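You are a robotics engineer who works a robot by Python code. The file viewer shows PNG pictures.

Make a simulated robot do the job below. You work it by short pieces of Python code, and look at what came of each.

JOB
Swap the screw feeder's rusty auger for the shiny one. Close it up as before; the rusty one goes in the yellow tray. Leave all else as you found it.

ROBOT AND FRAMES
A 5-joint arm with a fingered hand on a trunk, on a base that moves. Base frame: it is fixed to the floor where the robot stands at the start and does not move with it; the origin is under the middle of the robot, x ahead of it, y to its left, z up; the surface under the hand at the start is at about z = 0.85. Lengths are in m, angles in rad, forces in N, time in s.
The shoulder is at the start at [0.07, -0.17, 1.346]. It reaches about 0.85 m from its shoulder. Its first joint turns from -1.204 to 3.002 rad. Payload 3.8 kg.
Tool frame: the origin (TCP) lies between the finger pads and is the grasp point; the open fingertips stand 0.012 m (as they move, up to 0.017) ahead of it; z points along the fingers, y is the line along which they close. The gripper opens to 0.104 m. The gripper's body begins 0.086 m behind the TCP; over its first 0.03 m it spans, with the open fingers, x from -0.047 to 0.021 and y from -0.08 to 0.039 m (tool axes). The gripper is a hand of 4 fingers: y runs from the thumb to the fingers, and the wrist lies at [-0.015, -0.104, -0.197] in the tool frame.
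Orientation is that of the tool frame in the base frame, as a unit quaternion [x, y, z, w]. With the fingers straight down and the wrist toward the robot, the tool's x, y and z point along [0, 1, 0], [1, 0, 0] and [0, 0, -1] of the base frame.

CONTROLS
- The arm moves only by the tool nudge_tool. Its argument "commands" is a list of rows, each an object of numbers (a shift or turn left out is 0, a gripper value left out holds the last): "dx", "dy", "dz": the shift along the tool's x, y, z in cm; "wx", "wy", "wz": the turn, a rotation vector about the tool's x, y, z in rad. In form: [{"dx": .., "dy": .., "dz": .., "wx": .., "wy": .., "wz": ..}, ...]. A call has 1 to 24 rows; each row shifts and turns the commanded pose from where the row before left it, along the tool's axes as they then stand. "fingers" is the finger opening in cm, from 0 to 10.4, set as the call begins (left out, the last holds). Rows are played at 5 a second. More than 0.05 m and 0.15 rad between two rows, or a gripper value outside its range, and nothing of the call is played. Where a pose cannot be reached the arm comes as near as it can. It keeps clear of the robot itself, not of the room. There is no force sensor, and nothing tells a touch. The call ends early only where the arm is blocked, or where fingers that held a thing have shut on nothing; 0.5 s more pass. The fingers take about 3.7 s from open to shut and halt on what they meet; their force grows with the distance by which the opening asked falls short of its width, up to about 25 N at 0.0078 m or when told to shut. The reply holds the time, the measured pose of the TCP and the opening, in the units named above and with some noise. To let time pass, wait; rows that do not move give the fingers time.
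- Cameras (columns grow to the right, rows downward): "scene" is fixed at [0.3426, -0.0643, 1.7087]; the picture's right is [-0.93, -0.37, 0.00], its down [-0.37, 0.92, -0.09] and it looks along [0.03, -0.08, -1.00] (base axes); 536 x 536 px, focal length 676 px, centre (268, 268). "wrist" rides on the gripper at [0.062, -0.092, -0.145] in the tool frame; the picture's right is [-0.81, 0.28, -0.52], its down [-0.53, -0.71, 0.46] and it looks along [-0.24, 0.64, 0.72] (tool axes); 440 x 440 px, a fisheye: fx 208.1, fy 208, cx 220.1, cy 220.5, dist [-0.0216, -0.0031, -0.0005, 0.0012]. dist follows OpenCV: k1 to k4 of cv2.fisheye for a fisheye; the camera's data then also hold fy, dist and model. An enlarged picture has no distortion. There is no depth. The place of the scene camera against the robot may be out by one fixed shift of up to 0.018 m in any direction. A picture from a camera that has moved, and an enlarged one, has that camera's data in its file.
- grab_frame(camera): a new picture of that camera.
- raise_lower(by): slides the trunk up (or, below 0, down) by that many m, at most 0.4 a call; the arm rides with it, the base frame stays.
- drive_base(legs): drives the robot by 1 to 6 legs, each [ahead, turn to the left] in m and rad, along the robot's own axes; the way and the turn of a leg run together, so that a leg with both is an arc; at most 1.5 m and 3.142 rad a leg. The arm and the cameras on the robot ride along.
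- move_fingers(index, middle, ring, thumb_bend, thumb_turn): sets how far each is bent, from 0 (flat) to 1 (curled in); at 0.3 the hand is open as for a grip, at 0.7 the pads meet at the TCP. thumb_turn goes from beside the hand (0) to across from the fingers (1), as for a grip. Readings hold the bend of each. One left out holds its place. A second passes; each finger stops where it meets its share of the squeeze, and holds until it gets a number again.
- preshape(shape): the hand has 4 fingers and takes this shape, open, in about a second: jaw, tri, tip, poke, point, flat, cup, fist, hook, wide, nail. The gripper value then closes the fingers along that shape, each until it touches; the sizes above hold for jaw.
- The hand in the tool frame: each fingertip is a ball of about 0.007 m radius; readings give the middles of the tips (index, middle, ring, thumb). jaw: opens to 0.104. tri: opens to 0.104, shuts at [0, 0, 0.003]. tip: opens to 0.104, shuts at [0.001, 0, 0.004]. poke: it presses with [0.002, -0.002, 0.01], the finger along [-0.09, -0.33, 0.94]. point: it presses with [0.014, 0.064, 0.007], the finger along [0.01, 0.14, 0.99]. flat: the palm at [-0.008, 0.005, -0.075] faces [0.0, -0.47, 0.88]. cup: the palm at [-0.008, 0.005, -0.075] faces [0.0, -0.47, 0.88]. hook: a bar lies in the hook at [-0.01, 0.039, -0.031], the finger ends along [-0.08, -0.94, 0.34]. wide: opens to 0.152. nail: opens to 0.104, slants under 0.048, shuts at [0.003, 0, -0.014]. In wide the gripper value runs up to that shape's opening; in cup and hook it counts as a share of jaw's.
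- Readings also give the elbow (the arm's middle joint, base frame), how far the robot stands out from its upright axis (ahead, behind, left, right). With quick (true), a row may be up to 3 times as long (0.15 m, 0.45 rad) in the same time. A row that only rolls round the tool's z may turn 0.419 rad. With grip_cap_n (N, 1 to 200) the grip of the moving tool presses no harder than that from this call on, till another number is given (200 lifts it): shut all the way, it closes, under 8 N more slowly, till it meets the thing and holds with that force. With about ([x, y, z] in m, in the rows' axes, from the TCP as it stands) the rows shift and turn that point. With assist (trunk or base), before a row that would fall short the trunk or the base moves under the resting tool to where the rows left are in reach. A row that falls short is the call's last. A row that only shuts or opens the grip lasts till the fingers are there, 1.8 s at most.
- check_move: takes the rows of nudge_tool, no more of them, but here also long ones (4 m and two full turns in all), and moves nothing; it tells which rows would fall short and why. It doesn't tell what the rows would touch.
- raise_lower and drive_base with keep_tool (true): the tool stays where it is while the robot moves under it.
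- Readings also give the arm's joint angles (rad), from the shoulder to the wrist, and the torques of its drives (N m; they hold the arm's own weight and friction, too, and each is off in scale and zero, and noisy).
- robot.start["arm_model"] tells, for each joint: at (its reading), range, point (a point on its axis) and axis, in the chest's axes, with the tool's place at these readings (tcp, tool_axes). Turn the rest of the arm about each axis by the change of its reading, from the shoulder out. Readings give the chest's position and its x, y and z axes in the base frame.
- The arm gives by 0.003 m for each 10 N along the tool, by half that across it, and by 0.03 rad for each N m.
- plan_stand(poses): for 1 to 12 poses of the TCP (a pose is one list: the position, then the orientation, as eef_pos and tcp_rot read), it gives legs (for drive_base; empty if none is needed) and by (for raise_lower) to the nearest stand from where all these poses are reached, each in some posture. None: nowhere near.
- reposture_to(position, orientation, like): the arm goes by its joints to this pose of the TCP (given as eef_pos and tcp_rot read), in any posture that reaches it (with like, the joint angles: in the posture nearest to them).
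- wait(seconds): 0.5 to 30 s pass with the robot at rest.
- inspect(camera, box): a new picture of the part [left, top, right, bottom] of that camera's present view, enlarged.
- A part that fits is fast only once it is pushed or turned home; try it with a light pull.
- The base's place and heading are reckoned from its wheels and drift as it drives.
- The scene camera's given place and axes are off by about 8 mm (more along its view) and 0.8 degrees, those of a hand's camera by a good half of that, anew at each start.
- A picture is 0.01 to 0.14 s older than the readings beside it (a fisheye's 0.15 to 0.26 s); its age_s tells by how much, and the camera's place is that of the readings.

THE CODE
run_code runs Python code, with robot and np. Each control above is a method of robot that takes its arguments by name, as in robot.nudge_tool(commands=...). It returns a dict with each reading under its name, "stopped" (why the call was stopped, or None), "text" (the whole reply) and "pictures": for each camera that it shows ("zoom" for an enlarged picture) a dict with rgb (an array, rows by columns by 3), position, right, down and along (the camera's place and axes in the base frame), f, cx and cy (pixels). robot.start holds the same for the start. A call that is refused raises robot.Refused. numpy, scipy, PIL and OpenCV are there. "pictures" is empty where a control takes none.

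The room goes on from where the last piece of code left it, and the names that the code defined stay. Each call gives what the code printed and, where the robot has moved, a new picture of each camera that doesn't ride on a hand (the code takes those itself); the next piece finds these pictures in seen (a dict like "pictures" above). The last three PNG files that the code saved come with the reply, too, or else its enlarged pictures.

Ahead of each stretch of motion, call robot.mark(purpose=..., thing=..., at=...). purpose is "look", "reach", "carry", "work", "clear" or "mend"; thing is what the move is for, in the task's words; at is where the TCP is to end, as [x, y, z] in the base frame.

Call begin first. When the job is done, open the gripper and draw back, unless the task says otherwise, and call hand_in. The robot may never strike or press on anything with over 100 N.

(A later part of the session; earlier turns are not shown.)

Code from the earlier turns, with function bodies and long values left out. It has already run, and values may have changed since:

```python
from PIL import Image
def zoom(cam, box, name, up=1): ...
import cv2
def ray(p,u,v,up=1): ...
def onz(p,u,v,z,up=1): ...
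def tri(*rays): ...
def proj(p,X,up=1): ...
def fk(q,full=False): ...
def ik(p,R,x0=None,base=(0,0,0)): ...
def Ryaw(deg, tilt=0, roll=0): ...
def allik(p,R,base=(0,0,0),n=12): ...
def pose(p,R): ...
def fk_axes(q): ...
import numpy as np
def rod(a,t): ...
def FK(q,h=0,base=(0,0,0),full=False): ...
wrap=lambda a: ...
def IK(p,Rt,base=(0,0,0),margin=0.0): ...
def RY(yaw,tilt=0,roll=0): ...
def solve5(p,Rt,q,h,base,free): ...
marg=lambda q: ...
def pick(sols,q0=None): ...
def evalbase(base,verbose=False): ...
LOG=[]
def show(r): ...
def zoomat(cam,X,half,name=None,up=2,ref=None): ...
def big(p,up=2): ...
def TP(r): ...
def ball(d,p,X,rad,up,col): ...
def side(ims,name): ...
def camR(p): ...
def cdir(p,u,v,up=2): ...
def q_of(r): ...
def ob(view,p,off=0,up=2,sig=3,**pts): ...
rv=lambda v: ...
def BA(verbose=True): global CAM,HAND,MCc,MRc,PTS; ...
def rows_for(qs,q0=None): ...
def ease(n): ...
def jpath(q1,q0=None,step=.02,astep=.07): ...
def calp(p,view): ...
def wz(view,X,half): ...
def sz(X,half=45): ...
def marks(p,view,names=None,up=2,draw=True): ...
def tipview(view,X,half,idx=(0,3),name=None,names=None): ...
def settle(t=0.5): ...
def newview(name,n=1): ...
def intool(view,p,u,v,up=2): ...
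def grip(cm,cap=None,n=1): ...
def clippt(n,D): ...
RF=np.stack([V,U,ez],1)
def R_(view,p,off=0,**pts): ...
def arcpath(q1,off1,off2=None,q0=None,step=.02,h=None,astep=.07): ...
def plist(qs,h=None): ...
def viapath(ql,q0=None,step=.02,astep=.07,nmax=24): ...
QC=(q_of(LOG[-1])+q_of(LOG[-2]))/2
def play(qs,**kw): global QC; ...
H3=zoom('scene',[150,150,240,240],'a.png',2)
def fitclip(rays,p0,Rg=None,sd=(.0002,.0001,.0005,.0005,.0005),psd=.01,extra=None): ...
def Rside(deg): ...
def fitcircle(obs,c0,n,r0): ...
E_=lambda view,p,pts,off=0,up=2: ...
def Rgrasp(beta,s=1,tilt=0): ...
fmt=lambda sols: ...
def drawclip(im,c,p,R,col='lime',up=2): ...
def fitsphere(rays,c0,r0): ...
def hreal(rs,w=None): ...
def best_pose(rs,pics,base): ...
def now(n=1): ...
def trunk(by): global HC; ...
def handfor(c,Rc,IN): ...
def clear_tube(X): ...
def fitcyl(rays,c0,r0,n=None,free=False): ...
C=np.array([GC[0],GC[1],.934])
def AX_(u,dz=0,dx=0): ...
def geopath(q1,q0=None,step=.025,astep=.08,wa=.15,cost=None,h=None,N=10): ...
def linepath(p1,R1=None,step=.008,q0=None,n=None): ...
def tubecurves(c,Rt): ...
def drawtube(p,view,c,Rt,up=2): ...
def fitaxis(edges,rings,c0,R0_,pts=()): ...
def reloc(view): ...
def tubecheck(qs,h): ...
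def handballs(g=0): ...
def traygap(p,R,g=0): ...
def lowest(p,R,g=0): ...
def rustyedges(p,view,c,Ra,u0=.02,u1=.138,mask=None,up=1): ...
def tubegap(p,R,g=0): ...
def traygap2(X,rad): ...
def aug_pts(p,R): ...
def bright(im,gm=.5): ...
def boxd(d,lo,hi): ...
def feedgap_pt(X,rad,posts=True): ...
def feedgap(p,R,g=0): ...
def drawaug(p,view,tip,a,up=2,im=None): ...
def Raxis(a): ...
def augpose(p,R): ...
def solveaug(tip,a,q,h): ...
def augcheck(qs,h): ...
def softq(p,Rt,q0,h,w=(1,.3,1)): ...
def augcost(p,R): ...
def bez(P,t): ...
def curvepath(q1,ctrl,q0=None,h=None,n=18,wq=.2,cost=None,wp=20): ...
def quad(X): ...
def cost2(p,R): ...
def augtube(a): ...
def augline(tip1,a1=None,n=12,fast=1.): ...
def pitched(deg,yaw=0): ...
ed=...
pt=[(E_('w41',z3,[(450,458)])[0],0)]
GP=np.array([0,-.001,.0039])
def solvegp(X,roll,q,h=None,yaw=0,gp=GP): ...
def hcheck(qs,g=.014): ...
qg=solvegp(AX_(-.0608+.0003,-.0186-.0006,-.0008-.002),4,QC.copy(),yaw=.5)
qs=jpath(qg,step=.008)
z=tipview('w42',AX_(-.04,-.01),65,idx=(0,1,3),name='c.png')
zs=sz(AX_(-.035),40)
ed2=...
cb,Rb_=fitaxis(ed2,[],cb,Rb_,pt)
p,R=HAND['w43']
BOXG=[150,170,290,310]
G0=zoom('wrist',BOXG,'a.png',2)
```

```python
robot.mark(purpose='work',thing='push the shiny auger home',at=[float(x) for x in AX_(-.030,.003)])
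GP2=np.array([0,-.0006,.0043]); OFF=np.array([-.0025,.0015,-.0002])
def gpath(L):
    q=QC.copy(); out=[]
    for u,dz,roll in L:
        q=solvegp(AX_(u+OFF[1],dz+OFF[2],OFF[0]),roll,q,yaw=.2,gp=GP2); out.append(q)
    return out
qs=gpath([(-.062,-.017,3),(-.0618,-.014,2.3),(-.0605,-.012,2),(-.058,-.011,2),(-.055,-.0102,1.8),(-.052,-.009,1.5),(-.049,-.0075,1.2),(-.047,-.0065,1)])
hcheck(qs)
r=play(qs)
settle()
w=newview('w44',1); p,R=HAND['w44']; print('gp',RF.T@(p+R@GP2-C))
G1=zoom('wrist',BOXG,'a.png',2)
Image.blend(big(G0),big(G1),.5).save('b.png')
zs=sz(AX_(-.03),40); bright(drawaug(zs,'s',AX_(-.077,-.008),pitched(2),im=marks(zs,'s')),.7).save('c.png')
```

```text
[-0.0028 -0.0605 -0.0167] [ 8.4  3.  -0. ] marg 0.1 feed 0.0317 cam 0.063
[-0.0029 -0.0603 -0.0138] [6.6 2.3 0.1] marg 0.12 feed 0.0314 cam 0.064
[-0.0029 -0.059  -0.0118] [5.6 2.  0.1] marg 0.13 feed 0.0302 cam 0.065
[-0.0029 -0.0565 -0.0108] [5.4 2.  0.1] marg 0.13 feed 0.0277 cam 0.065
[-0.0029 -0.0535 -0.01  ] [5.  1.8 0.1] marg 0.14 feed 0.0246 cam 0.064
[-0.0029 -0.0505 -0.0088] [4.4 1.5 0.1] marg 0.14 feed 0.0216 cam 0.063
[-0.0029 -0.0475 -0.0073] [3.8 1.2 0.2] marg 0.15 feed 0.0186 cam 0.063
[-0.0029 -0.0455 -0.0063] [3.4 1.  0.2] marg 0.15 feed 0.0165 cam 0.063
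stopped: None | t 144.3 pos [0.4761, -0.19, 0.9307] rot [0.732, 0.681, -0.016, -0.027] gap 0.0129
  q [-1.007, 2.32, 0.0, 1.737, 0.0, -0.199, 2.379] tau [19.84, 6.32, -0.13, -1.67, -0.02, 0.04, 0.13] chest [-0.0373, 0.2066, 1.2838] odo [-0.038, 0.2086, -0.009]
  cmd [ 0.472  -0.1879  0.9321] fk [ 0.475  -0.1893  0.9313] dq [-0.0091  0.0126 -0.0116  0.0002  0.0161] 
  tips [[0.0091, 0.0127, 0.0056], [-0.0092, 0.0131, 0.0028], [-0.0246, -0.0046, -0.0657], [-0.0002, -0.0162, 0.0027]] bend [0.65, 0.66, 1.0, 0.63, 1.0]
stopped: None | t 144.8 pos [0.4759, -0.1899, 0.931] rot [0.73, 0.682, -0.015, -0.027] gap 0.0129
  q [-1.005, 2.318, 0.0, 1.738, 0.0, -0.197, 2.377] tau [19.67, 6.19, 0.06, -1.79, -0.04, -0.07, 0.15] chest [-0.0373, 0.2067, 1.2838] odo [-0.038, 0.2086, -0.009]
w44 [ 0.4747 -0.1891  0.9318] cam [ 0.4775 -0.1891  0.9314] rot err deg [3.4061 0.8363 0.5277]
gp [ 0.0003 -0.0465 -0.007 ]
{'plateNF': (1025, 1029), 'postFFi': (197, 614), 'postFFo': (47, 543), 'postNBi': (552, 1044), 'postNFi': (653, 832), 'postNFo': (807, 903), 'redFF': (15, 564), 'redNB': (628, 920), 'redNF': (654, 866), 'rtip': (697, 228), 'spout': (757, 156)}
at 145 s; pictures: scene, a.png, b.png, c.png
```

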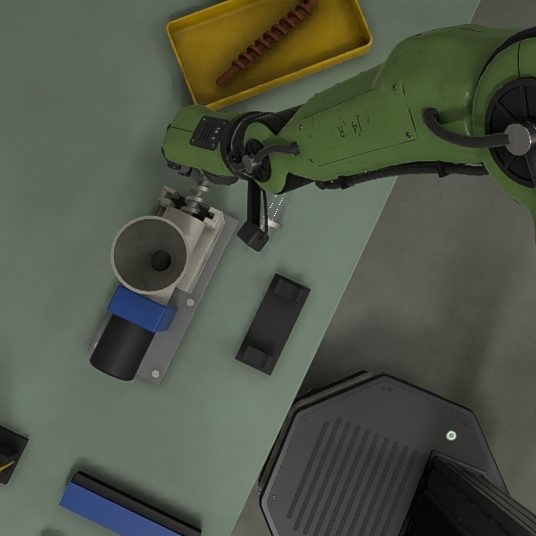

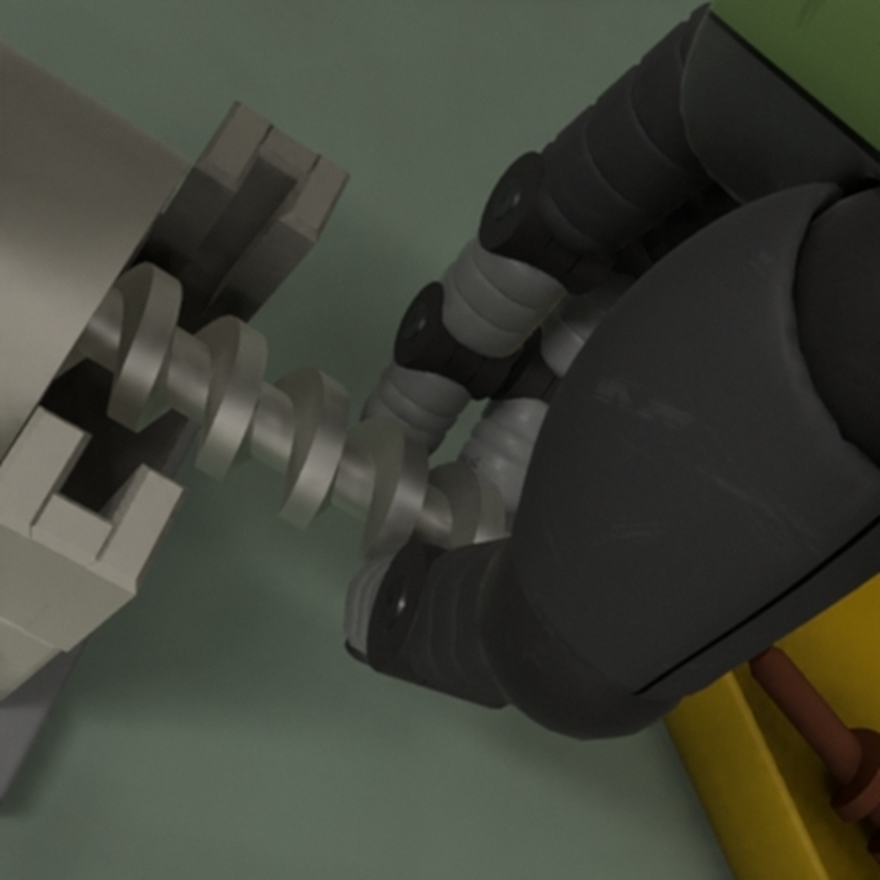

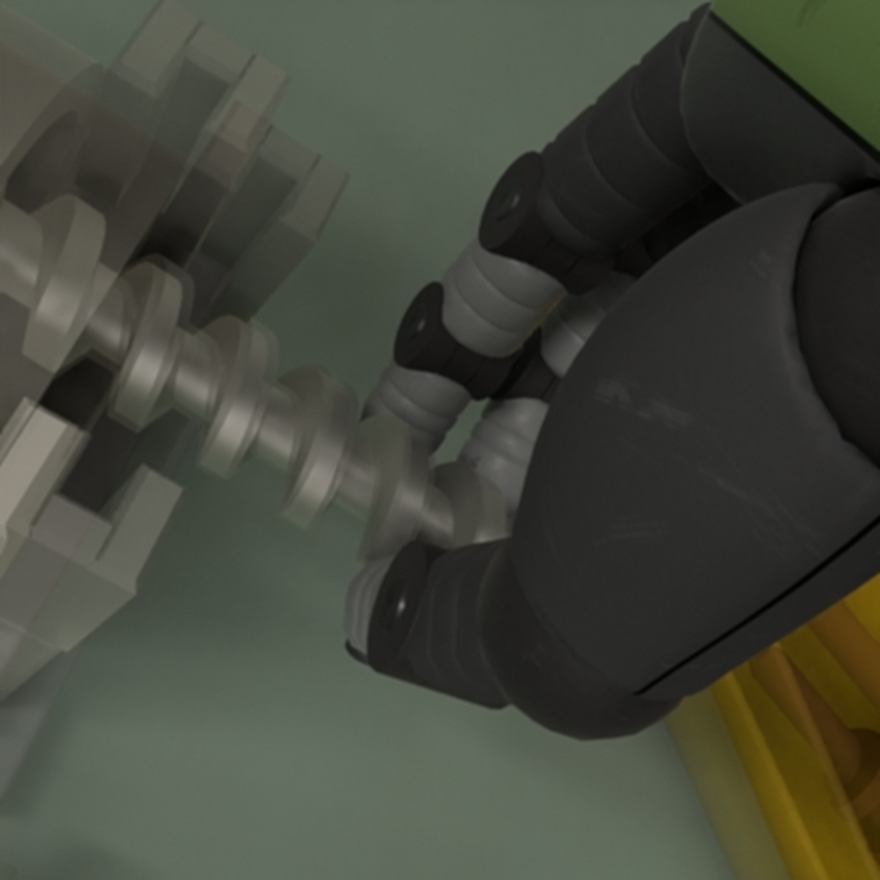

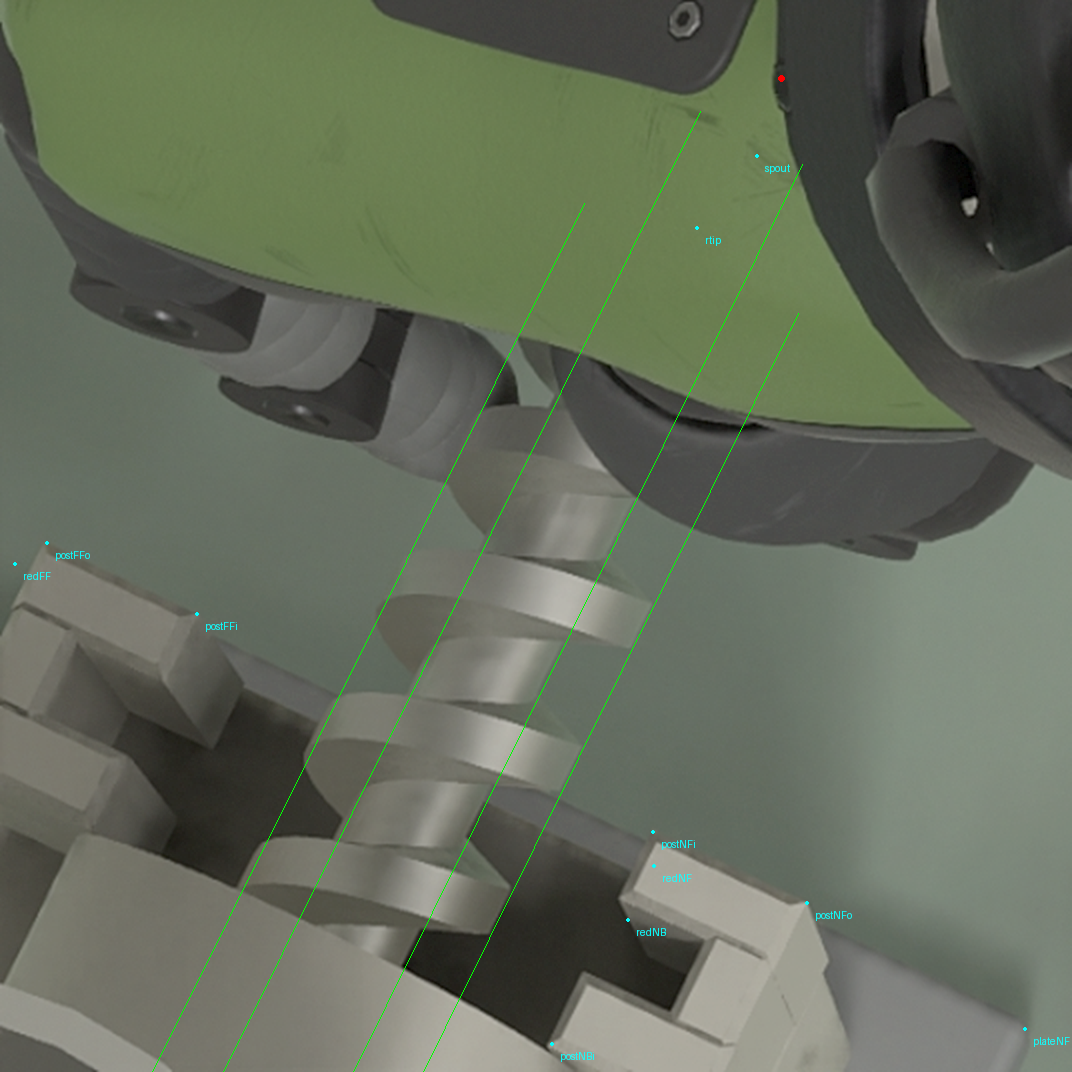

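```python
OFF=np.array([-.0027,.0012,0.0002])
qs=gpath([(-.044,-.005,.5),(-.041,-.0035,0),(-.038,-.0023,-.4),(-.035,-.0015,-.7),(-.0325,-.001,-.9),(-.0305,-.001,-1),(-.029,-.001,-1),(-.028,-.001,-1)])
hcheck(qs)
r=play(qs)
settle()
w=newview('w45',1); p,R=HAND['w45']; print('gp',RF.T@(p+R@GP2-C))
G2=zoom('wrist',BOXG,'a.png',2); marks(G2,'w45').save('a.png')
Image.blend(big(G1),big(G2),.5).save('b.png')
zs=sz(AX_(-.03),40); bright(drawaug(zs,'s',AX_(-.061,-.001),pitched(0),im=marks(zs,'s')),.7).save('c.png')
```

```text
[-0.0031 -0.0428 -0.0044] [2.5 0.5 0.2] marg 0.16 feed 0.0138 cam 0.063
[-0.0031 -0.0398 -0.0029] [1.8 0.  0.2] marg 0.17 feed 0.0107 cam 0.063
[-0.0031 -0.0368 -0.0017] [ 1.2 -0.4  0.2] marg 0.17 feed 0.0076 cam 0.062
[-0.0031 -0.0338 -0.0009] [ 0.9 -0.7  0.2] marg 0.17 feed 0.0046 cam 0.062
[-0.0031 -0.0313 -0.0004] [ 0.7 -0.9  0.2] marg 0.17 feed 0.002 cam 0.061
[-0.0031 -0.0293 -0.0004] [ 0.6 -1.   0.2] marg 0.17 feed 0.0 cam 0.061
[-0.0031 -0.0278 -0.0004] [ 0.7 -1.   0.2] marg 0.17 feed -0.0015 cam 0.06
[-0.0031 -0.0268 -0.0004] [ 0.7 -1.   0.2] marg 0.17 feed -0.0025 cam 0.06
stopped: None | t 146.5 pos [0.4775, -0.1713, 0.9397] rot [0.731, 0.683, -0.013, 0.003] gap 0.0129
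  q [-0.991, 2.351, 0.0, 1.831, 0.0, -0.335, 2.388] tau [19.51, 6.77, 0.06, -0.54, -0.03, -0.09, 0.19] chest [-0.0376, 0.2069, 1.284] odo [-0.038, 0.2086, -0.009]
  cmd [ 0.4727 -0.1691  0.938 ] fk [ 0.4753 -0.1707  0.9373] dq [-0.0075  0.0095 -0.0108  0.0009  0.0115] 
  tips [[0.0077, 0.0128, 0.0045], [-0.0092, 0.0131, 0.0028], [-0.0246, -0.0046, -0.0657], [-0.0006, -0.0168, 0.003]] bend [0.65, 0.66, 1.0, 0.63, 1.0]
stopped: None | t 147.0 pos [0.4775, -0.1712, 0.9396] rot [0.731, 0.682, -0.012, 0.004] gap 0.0129
  q [-0.991, 2.353, 0.0, 1.831, 0.0, -0.337, 2.388] tau [20.09, 6.64, -0.19, -0.93, -0.01, 0.08, 0.14] chest [-0.0376, 0.2071, 1.284] odo [-0.038, 0.2086, -0.009]
w45 [ 0.476  -0.1707  0.9392] cam [ 0.4776 -0.1712  0.9389] rot err deg [ 0.588  -1.3711  0.4574]
gp [ 0.0007 -0.0282  0.0004]
{'plateNF': (60, 878), 'postFBo': (328, 195), 'postFFi': (405, 329), 'postFFo': (431, 266), 'postNBi': (171, 497), 'postNBo': (120, 596), 'postNFi': (305, 573), 'postNFo': (265, 676), 'redFB': (505, 104), 'redFF': (535, 126), 'redNB': (365, 460), 'redNF': (406, 485), 'rtip': (576, 633), 'spout': (581, 676), 'tray1': (699, 603)}
{'plateNF': (1025, 1029), 'postFFi': (197, 614), 'postFFo': (47, 543), 'postNBi': (552, 1044), 'postNFi': (653, 832), 'postNFo': (807, 903), 'redFF': (15, 564), 'redNB': (628, 920), 'redNF': (654, 866), 'rtip': (697, 228), 'spout': (757, 156)}
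at 147 s; pictures: scene, a.png, b.png, c.png
```

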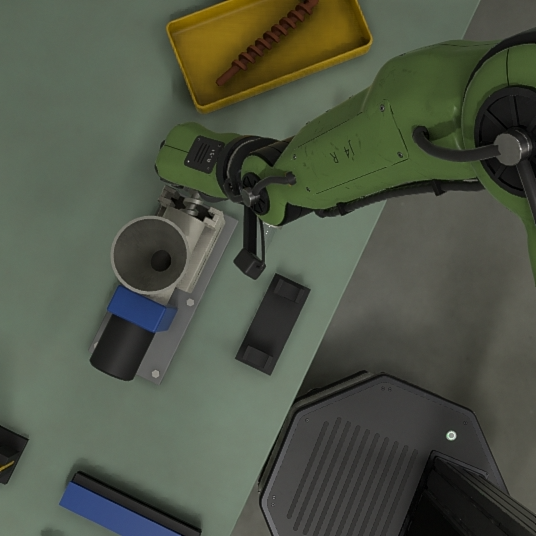

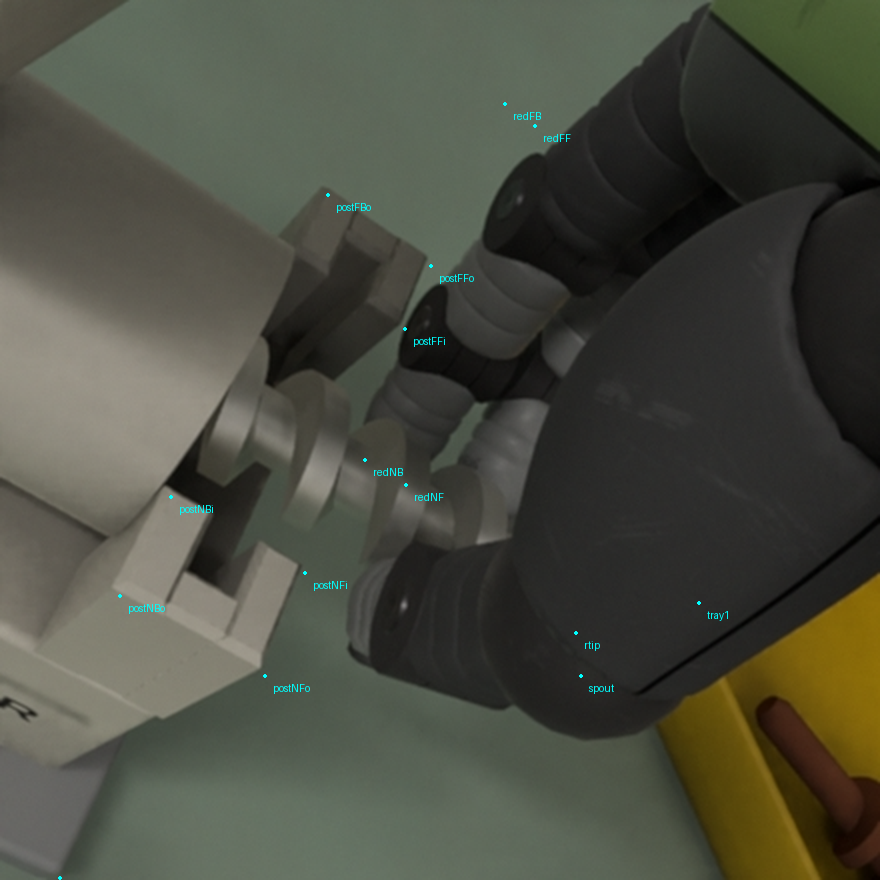

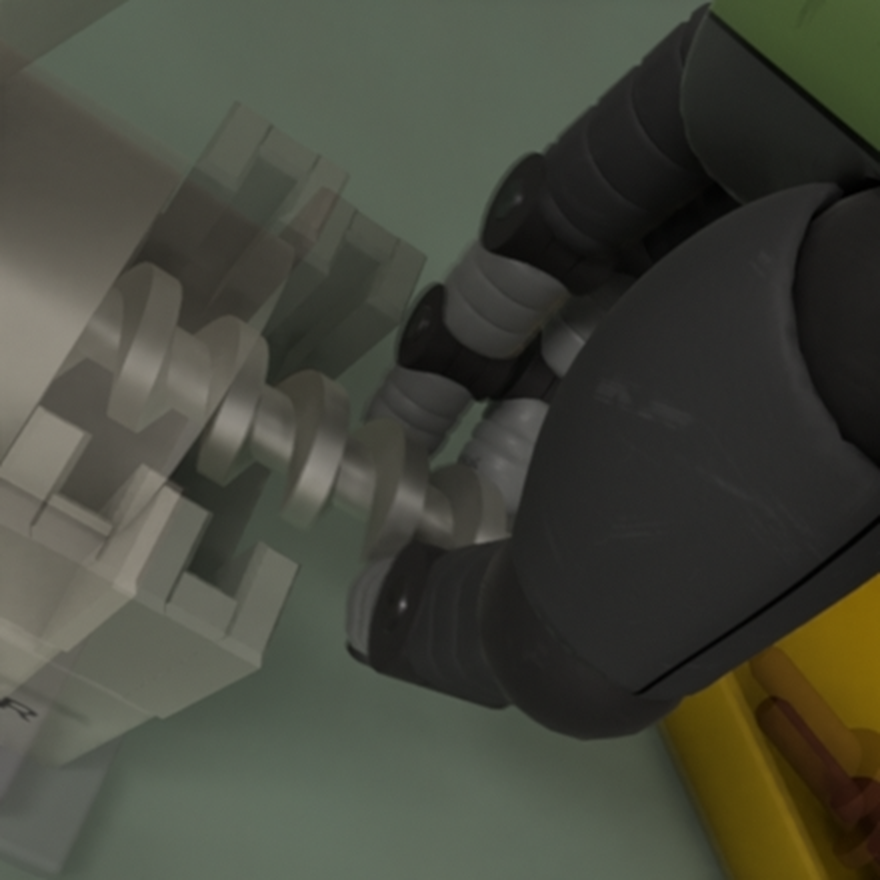

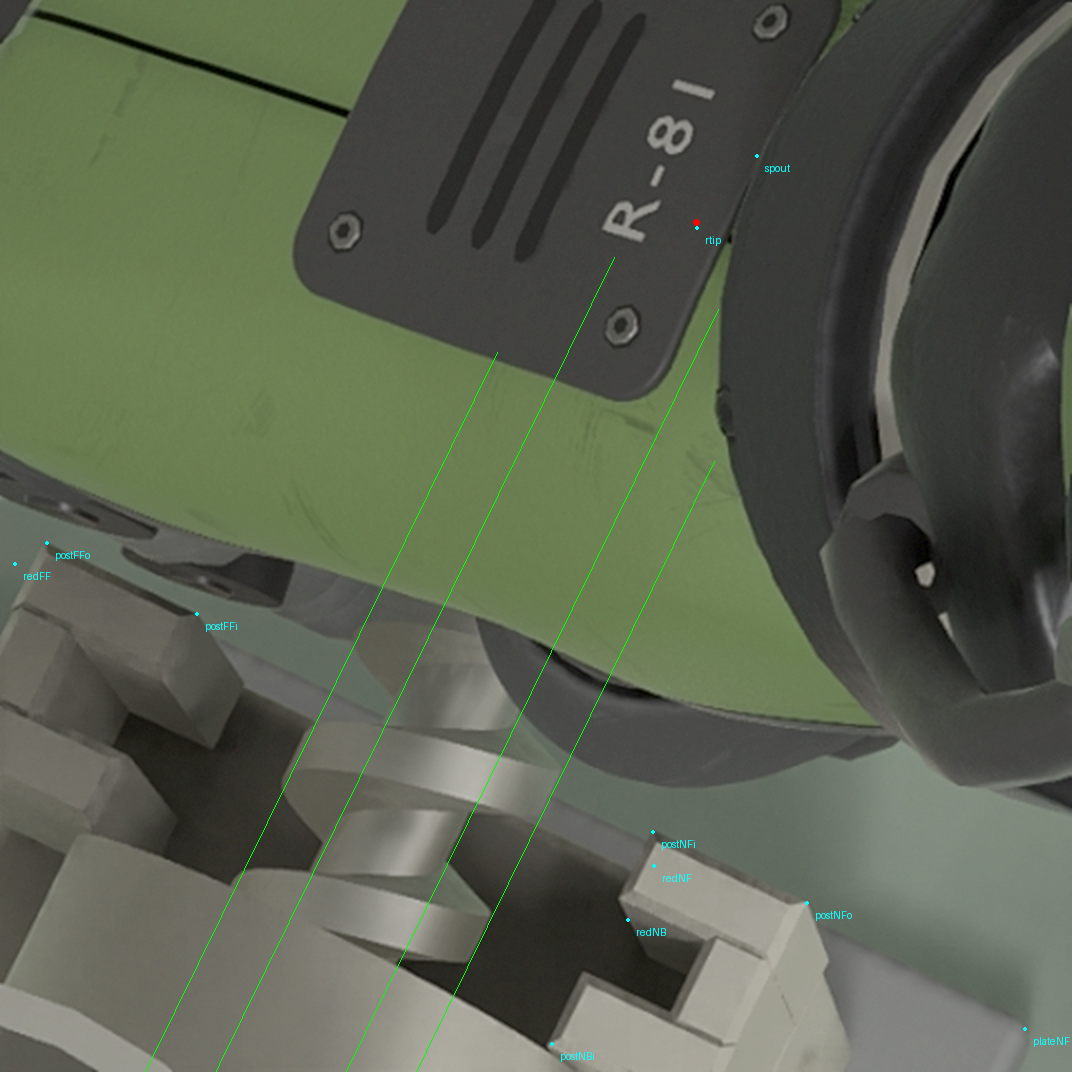

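```python
ob('w45',G2,postFBo=(324,187),postFFo=(427,258),postFFi=(401,321),postNFi=(299,564),postNFo=(261,667),postNBi=(166,488),postNBo=(113,587))
reloc('w45'); p,R=HAND['w45']; print('gp',RF.T@(p+R@GP2-C))
def uof(pic,uv,zz): return (RF.T@(onz(calp(pic,'s'),uv[0],uv[1],zz,2)-C))[1]
t38,d38=augpose(*HAND['w38']); z38=sz(t38+d38*.15,50)
ue=uof(z38,(449,719),.935); fl=[uof(z38,x,.9368) for x in ((686,450),(745,333),(803,219),(858,106))]
print('end',ue,'flights from end',[round(ue-x,4) for x in fl]); pitch_=(fl[0]-fl[3])/3; print('pitch',pitch_)
nowf=[uof(zs,x,.9358) for x in ((467,961),(535,817))]; print(nowf)
for k in (3,4,5,6): print(k,'tip u',nowf[0]+(ue-fl[0])+k*pitch_-.173)
print('rusty tip',RF.T@(PTS['rtip']-C))
z=wz('w45',AX_(-.008,.008,.018),22); bright(big(z),.6).save('a.png')
zz=zoom('scene',[150,150,240,240],'b.png',2); big(H3).save('c.png')
```

```text
reloc mm [-0.5895 -1.0943 -0.2993  0.0207  0.0637  0.0604]
gp [ 0.0001 -0.0293  0.0001]
end -0.024148555776018092 flights from end [np.float64(0.0372), np.float64(0.0515), np.float64(0.0655), np.float64(0.0793)]
pitch 0.014034440731883714
[np.float64(0.005947750378135073), np.float64(-0.007822807664285975)]
3 tip u -0.08771448550797374
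4 tip u -0.07368004477609003
5 tip u -0.059645604044206324
6 tip u -0.045611163312322595
rusty tip [ 0.0001 -0.0609 -0.003 ]
at 147 s; pictures: a.png, b.png, c.png
```

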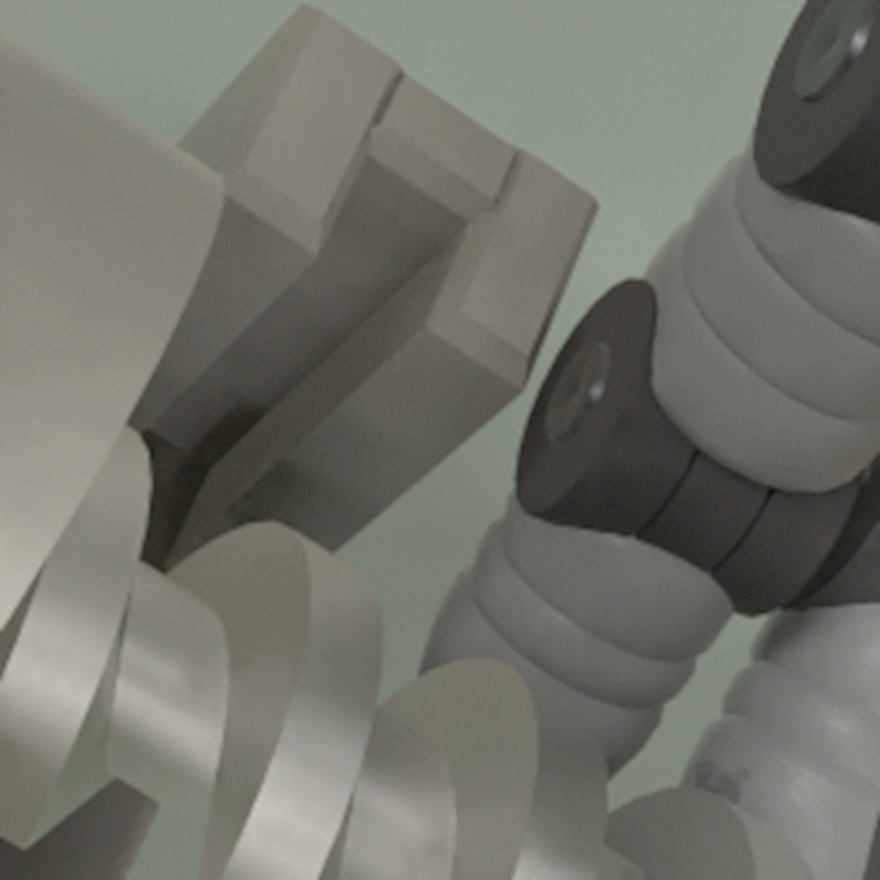

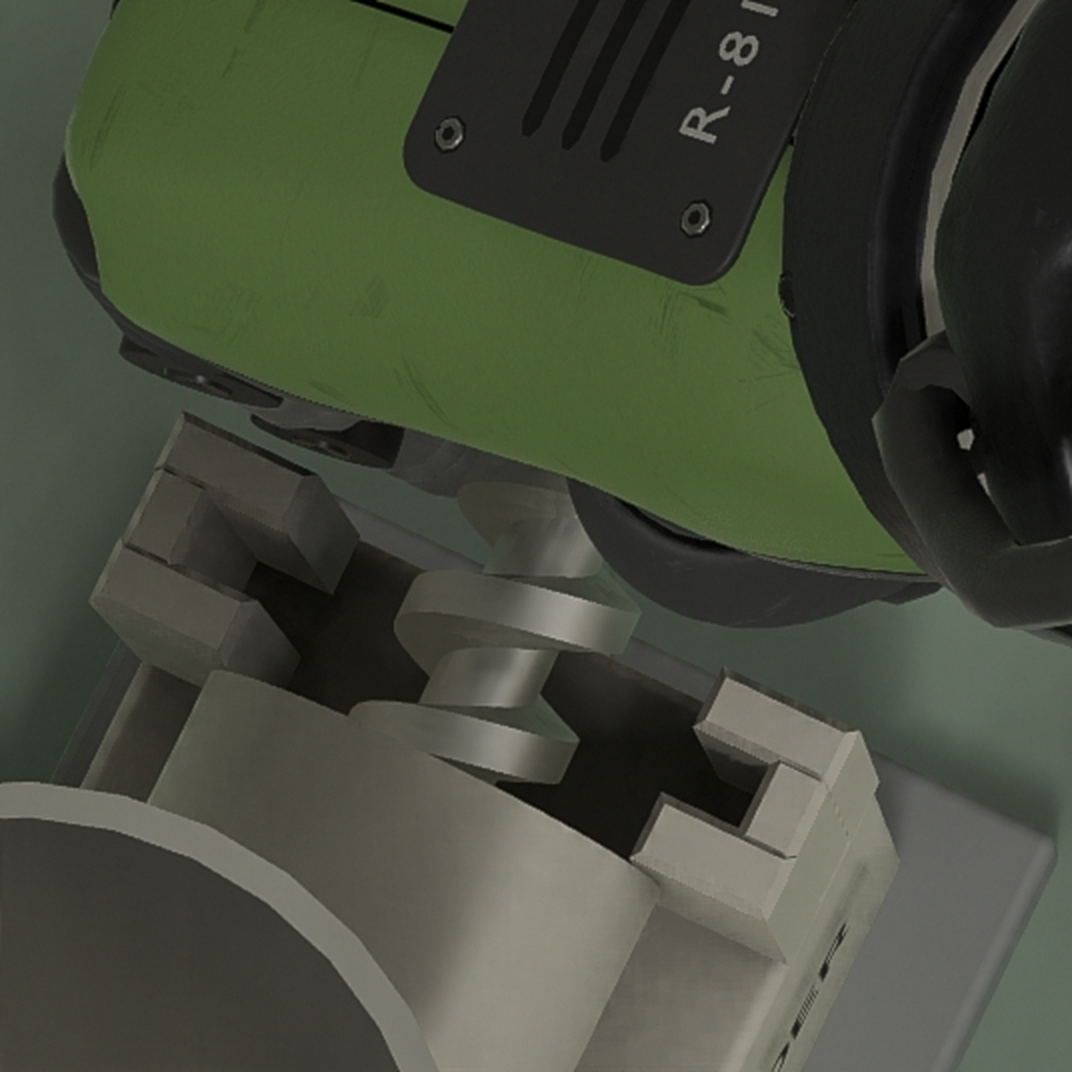

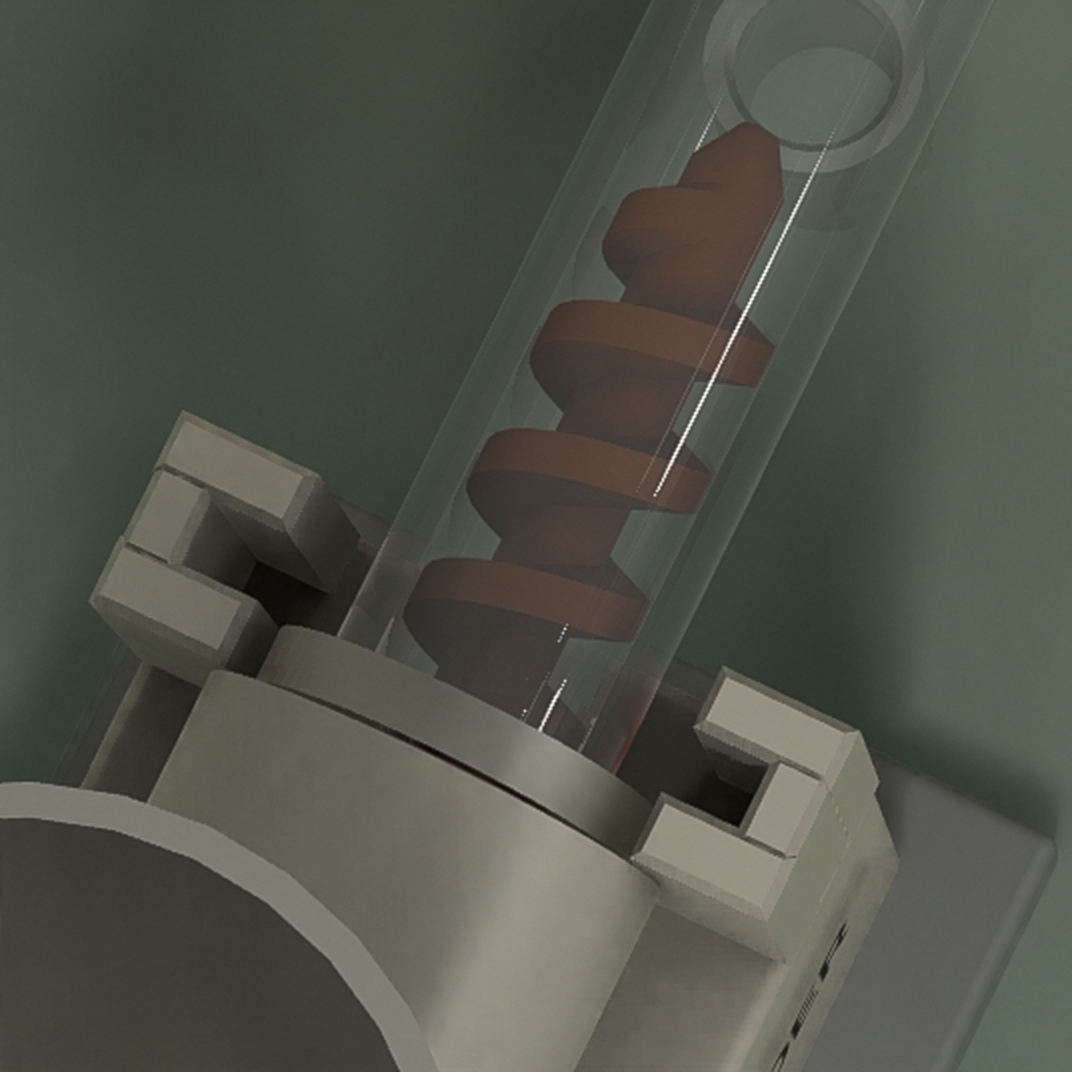

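```python
for r in LOG:
    if r.get('time_s',0)>55: print(r['time_s'],(RF.T@(np.array(r['eef_pos'])-C)).round(4),r['finger_gap'],[r['joint torques'][i] for i in (0,1,3,5,6)],[r['fingertips'][i][0] for i in (0,1,3)])
```

```text
55.9 [ 0.0019 -0.0403  0.1155] 0.0466 [18.11, 5.9, -1.75, -0.26, 0.04] [0.0088, -0.0078, 0.0001]
57.7 [ 0.0023 -0.0413  0.0019] 0.0466 [17.28, 5.91, -1.58, -0.36, 0.02] [0.0088, -0.0078, 0.0001]
58.2 [ 0.002  -0.0414  0.0014] 0.0466 [17.48, 6.17, -1.92, -0.28, 0.09] [0.0088, -0.0078, 0.0001]
60.0 [ 0.002  -0.0417  0.0007] 0.0218 [18.48, 7.22, -2.05, -0.25, 0.08] [0.0097, -0.0078, -0.0005]
62.0 [ 0.0013 -0.0623  0.0001] 0.0215 [18.47, 7.98, -1.95, -0.23, 0.07] [0.0097, -0.0078, 0.0006]
62.6 [ 0.0014 -0.0622  0.0001] 0.0215 [17.84, 7.37, -1.89, -0.23, 0.06] [0.0097, -0.0078, 0.0006]
64.2 [ 0.0013 -0.1029  0.0006] 0.0215 [17.55, 8.07, -2.24, -0.27, 0.04] [0.0097, -0.0078, 0.0006]
64.7 [ 0.0013 -0.1028  0.0006] 0.021 [16.68, 8.4, -2.11, -0.27, 0.06] [0.009, -0.0087, 0.0006]
66.7 [ 0.0004 -0.1635  0.0008] 0.0227 [16.53, 8.51, -2.5, -0.26, 0.06] [0.0077, -0.0087, -0.0006]
67.2 [ 0.0027 -0.1627  0.0012] 0.0227 [16.32, 9.03, -2.63, -0.22, 0.07] [0.0077, -0.0087, -0.0006]
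68.2 [ 0.0019 -0.1641  0.0283] 0.0227 [17.2, 9.37, -2.79, -0.13, 0.09] [0.0077, -0.0087, -0.0006]
71.2 [-0.0807 -0.079  -0.0261] 0.0227 [13.49, 7.07, -0.84, -0.2, 0.1] [0.0077, -0.0087, -0.0006]
72.2 [-0.0809 -0.0779 -0.0506] 0.0227 [13.88, 6.22, -0.44, -0.28, 0.02] [0.0077, -0.0087, -0.0006]
72.7 [-0.0833 -0.0799 -0.0517] 0.0227 [14.18, 6.92, -0.44, -0.29, 0.09] [0.0077, -0.0087, -0.0006]
74.2 [-0.0832 -0.0799 -0.0517] 0.0454 [13.83, 6.53, -0.62, -0.27, 0.07] [0.0088, -0.0088, 0.0001]
75.2 [-0.0833 -0.0799 -0.0517] 0.0458 [13.72, 6.46, -0.42, -0.24, 0.07] [0.0088, -0.0088, 0.0001]
76.5 [-0.0812 -0.0784  0.0071] 0.0458 [13.03, 7.12, -0.62, -0.2, 0.07] [0.0088, -0.0088, 0.0001]
78.5 [ 0.0021 -0.0319  0.0646] 0.0397 [18.77, 5.92, -1.66, -0.34, 0.02] [0.0093, -0.0085, 0.0005]
79.9 [ 0.0038 -0.0318  0.0018] 0.0397 [17.41, 5.57, -1.84, -0.34, 0.02] [0.0093, -0.0085, 0.0005]
80.4 [ 0.0033 -0.032   0.0014] 0.0397 [17.88, 6.19, -1.71, -0.29, 0.06] [0.0093, -0.0085, 0.0005]
82.2 [ 0.0015 -0.0317 -0.0014] 0.0121 [18.17, 6.46, -1.74, -0.17, 0.04] [0.0099, -0.009, -0.0003]
82.7 [ 0.0017 -0.0316 -0.0015] 0.0111 [18.11, 6.77, -1.58, -0.17, -0.02] [0.0105, -0.0101, -0.0003]
84.8 [ 0.0023 -0.0786  0.0008] 0.012 [17.17, 8.4, -2.36, -0.28, 0.12] [0.0028, -0.0112, -0.0009]
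85.3 [ 0.0024 -0.079   0.0013] 0.0106 [17.2, 8.6, -1.91, -0.31, 0.11] [0.0096, -0.0096, -0.0001]
87.7 [ 0.0006 -0.1606  0.0016] 0.0043 [16.23, 9.02, -2.04, -0.2, 0.07] [0.0081, -0.0091, 0.0009]
88.2 [ 0.0007 -0.1605  0.0016] 0.0001 [16.0, 9.19, -2.04, -0.03, 0.06] [0.0089, -0.0087, -0.0012]
89.2 [ 0.0015 -0.1606 -0.0266] 0.0001 [15.93, 8.7, -1.92, -0.17, 0.03] [0.0092, -0.0093, 0.0004]
89.7 [ 0.0014 -0.1608 -0.0269] 0.0001 [15.69, 8.79, -2.23, -0.03, 0.09] [0.0092, -0.009, -0.0006]
90.7 [ 0.0014 -0.161  -0.027 ] 0.0001 [16.17, 9.0, -2.16, -0.09, 0.08] [0.0092, -0.009, -0.0006]
92.2 [ 0.0015 -0.1612 -0.0271] 0.0084 [15.72, 9.56, -2.37, -0.12, 0.1] [0.0097, -0.0092, -0.0006]
92.7 [ 0.0015 -0.1612 -0.0271] 0.0062 [16.46, 9.17, -2.32, -0.07, 0.07] [0.0086, -0.0098, -0.0001]
95.0 [-0.0321 -0.1611 -0.0516] 0.0031 [13.86, 9.71, -0.68, -0.07, 0.07] [0.0086, -0.009, -0.0005]
96.0 [-0.031  -0.1616 -0.0688] 0.0029 [12.61, 9.28, -0.68, -0.1, 0.08] [0.0086, -0.009, -0.0005]
96.5 [-0.0312 -0.1617 -0.0691] 0.0029 [12.91, 9.43, -0.81, -0.08, 0.1] [0.0086, -0.009, -0.0005]
97.9 [-0.0301 -0.1497 -0.0683] 0.0261 [12.28, 9.63, -1.46, -0.2, 0.09] [0.0093, -0.0097, -0.0006]
98.4 [-0.0302 -0.1498 -0.0683] 0.0263 [12.7, 9.46, -1.15, -0.21, 0.06] [0.0093, -0.0097, -0.0006]
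99.5 [-0.0286 -0.1487 -0.0299] 0.0263 [12.8, 9.4, -1.27, -0.19, 0.05] [0.0093, -0.0097, -0.0006]
101.4 [-0.023  -0.1125 -0.0661] 0.0263 [18.25, 5.14, -1.88, -0.3, 0.03] [0.0093, -0.0097, -0.0006]
102.0 [-0.023  -0.1121 -0.071 ] 0.0263 [18.49, 5.21, -2.06, -0.26, 0.05] [0.0093, -0.0097, -0.0006]
102.5 [-0.023  -0.1121 -0.0707] 0.0263 [17.52, 5.39, -2.11, -0.26, 0.08] [0.0093, -0.0097, -0.0006]
103.8 [-0.0231 -0.1121 -0.0708] 0.017 [18.38, 5.38, -2.23, -0.36, 0.06] [0.0084, -0.0083, 0.0001]
104.6 [-0.023  -0.1102 -0.0546] 0.0168 [18.24, 5.93, -2.05, -0.42, 0.09] [0.0084, -0.0083, 0.0001]
105.6 [-0.0233 -0.1103 -0.0562] 0.0168 [19.19, 6.24, -2.38, -0.34, 0.02] [0.0084, -0.0083, 0.0001]
106.7 [-0.0231 -0.1128 -0.0174] 0.0168 [19.02, 6.56, -2.28, -0.26, 0.09] [0.0084, -0.0083, 0.0001]
109.6 [ 0.0139 -0.2499  0.042 ] 0.0167 [16.35, 9.48, -3.81, -0.42, 0.12] [0.0091, -0.0083, 0.0001]
111.4 [ 0.0149 -0.2483 -0.0664] 0.0167 [15.09, 8.97, -3.26, -0.41, 0.11] [0.0091, -0.0083, 0.0001]
111.9 [ 0.0148 -0.2483 -0.0664] 0.0167 [15.1, 8.92, -2.96, -0.35, 0.1] [0.0091, -0.0083, 0.0001]
113.3 [ 0.0148 -0.2498 -0.0658] 0.0305 [11.67, 7.54, -2.07, 0.01, 0.01] [0.0088, -0.0096, -0.0001]
113.8 [ 0.0149 -0.2499 -0.0657] 0.0305 [11.75, 7.38, -2.13, 0.01, 0.05] [0.0088, -0.0096, -0.0001]
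115.4 [ 0.0143 -0.2502  0.0232] 0.0309 [15.09, 8.77, -3.16, -0.31, 0.07] [0.0088, -0.0096, -0.0002]
119.3 [-0.1412  0.0652  0.006 ] 0.0343 [14.95, 4.35, 0.49, -0.22, 0.02] [0.0087, -0.0094, 0.0004]
120.4 [-0.1415  0.0666 -0.0448] 0.0343 [14.8, 4.41, 0.46, -0.2, 0.05] [0.0087, -0.0094, 0.0004]
121.0 [-0.1414  0.0664 -0.045 ] 0.0343 [14.05, 4.53, 0.68, -0.29, 0.05] [0.0087, -0.0094, 0.0004]
122.4 [-0.1427  0.0671 -0.0475] 0.0168 [14.73, 4.57, 0.72, -0.33, 0.05] [0.009, -0.0084, 0.0]
122.9 [-0.1425  0.067  -0.0472] 0.014 [14.27, 5.46, 1.29, -0.2, 0.06] [0.009, -0.0084, 0.0004]
123.8 [-0.143   0.0662 -0.0001] 0.0139 [15.0, 4.54, 0.53, -0.26, 0.04] [0.009, -0.0084, 0.0004]
124.3 [-0.1425  0.0654 -0.0022] 0.0139 [15.61, 5.53, 1.0, -0.35, 0.1] [0.009, -0.0084, 0.0004]
128.9 [ 0.0044 -0.1343  0.0048] 0.0134 [18.35, 8.0, -2.54, -0.29, 0.03] [0.009, -0.0084, 0.0004]
129.4 [ 0.0044 -0.134   0.0047] 0.0134 [19.32, 7.45, -2.77, -0.24, 0.09] [0.009, -0.0084, 0.0004]
132.9 [ 0.0041 -0.0336  0.0029] 0.0134 [21.11, 5.61, -2.22, -0.28, 0.05] [0.009, -0.0084, 0.0004]
133.4 [ 0.0028 -0.0328  0.0045] 0.0134 [19.39, 5.6, -2.12, -0.36, 0.09] [0.009, -0.0084, 0.0004]
134.9 [ 0.0041 -0.0273 -0.0059] 0.0134 [20.94, 5.83, -3.04, -0.17, 0.01] [0.009, -0.0084, 0.0004]
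135.4 [ 0.0041 -0.0273 -0.006 ] 0.0134 [22.06, 5.37, -2.58, -0.23, 0.05] [0.009, -0.0084, 0.0004]
136.8 [ 0.0042 -0.027  -0.0059] 0.0307 [21.13, 4.63, -2.5, -0.19, 0.03] [0.0085, -0.0091, 0.0002]
137.4 [ 0.0042 -0.027  -0.0059] 0.0308 [20.48, 4.93, -2.42, -0.17, 0.04] [0.0083, -0.0091, 0.0002]
139.0 [ 0.003  -0.0604 -0.016 ] 0.0308 [20.17, 6.05, -2.52, -0.24, 0.08] [0.0083, -0.0091, 0.0002]
139.5 [ 0.0032 -0.0603 -0.0159] 0.0308 [19.69, 6.04, -2.59, -0.17, 0.03] [0.0083, -0.0091, 0.0002]
141.8 [ 0.0032 -0.0606 -0.0164] 0.013 [20.59, 5.49, -2.7, -0.19, 0.1] [0.0094, -0.0092, -0.0002]
142.3 [ 0.0032 -0.0606 -0.0164] 0.0129 [20.59, 5.55, -2.48, -0.2, 0.08] [0.0094, -0.0092, -0.0002]
144.3 [ 0.0026 -0.0474 -0.0038] 0.0129 [19.84, 6.32, -1.67, 0.04, 0.13] [0.0091, -0.0092, -0.0002]
144.8 [ 0.0024 -0.0473 -0.0035] 0.0129 [19.67, 6.19, -1.79, -0.07, 0.15] [0.0091, -0.0092, -0.0002]
146.5 [ 0.0029 -0.0287  0.0052] 0.0129 [19.51, 6.77, -0.54, -0.09, 0.19] [0.0077, -0.0092, -0.0006]
147.0 [ 0.0029 -0.0286  0.0051] 0.0129 [20.09, 6.64, -0.93, 0.08, 0.14] [0.0077, -0.0092, -0.0009]
at 147 s; pictures: none, as the robot has not moved
```

```python
qs=gpath([(-.0271,-.0016,-.8),(-.0264,-.0018,-.7)])
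r=play(qs)
settle()
w=newview('w46',1); p,R=HAND['w46']; print('gp',RF.T@(p+R@GP2-C))
zz2=zoom('scene',[150,150,240,240],'a.png',2)
Image.blend(big(zz),big(zz2),.5).save('b.png')
def shift(a,b,box):
    l,t,r_,bt=box; A=cv2.cvtColor(np.array(big(a)),cv2.COLOR_RGB2GRAY); B=cv2.cvtColor(np.array(big(b)),cv2.COLOR_RGB2GRAY)
    m=cv2.matchTemplate(B[t-40:bt+40,l-40:r_+40],A[t:bt,l:r_],cv2.TM_CCOEFF_NORMED); y,x=np.unravel_index(m.argmax(),m.shape); return x-40,y-40,round(float(m.max()),2)
print('auger px',shift(zz,zz2,(420,650,570,770)),'hand px',shift(zz,zz2,(420,90,720,250)),'post',shift(zz,zz2,(680,660,860,900)))
```

```text
stopped: None | t 147.7 pos [0.4785, -0.1701, 0.9375] rot [0.731, 0.683, -0.012, 0.001] gap 0.0129
  q [-0.995, 2.358, 0.0, 1.824, 0.0, -0.325, 2.395] tau [20.58, 6.53, 0.26, -0.25, -0.03, 0.39, 0.2] chest [-0.0375, 0.2066, 1.284] odo [-0.038, 0.2086, -0.009]
  cmd [ 0.4728 -0.1675  0.9372] fk [ 0.4762 -0.1701  0.9366] dq [-0.0079  0.0097 -0.0132  0.0004  0.0085] 
  tips [[0.0077, 0.0128, 0.0045], [-0.0092, 0.0131, 0.0028], [-0.0246, -0.0046, -0.0657], [-0.0009, -0.0166, 0.0036]] bend [0.65, 0.66, 1.0, 0.63, 1.0]
stopped: None | t 148.2 pos [0.4785, -0.1701, 0.9376] rot [0.731, 0.683, -0.012, 0.001] gap 0.0129
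  q [-0.995, 2.358, 0.0, 1.824, 0.0, -0.325, 2.395] tau [20.51, 6.66, 0.12, -0.16, -0.02, 0.36, 0.2] chest [-0.0375, 0.2066, 1.284] odo [-0.038, 0.2086, -0.009]
w46 [ 0.4762 -0.1701  0.9377] cam [ 0.479  -0.17    0.9376] rot err deg [ 1.0114 -1.1449  0.424 ]
gp [ 0.0008 -0.0276 -0.0011]
auger px (np.int64(-5), np.int64(-2), 0.99) hand px (np.int64(-18), np.int64(-6), 0.97) post (np.int64(0), np.int64(0), 1.0)
at 148 s; pictures: scene, a.png, b.png
```

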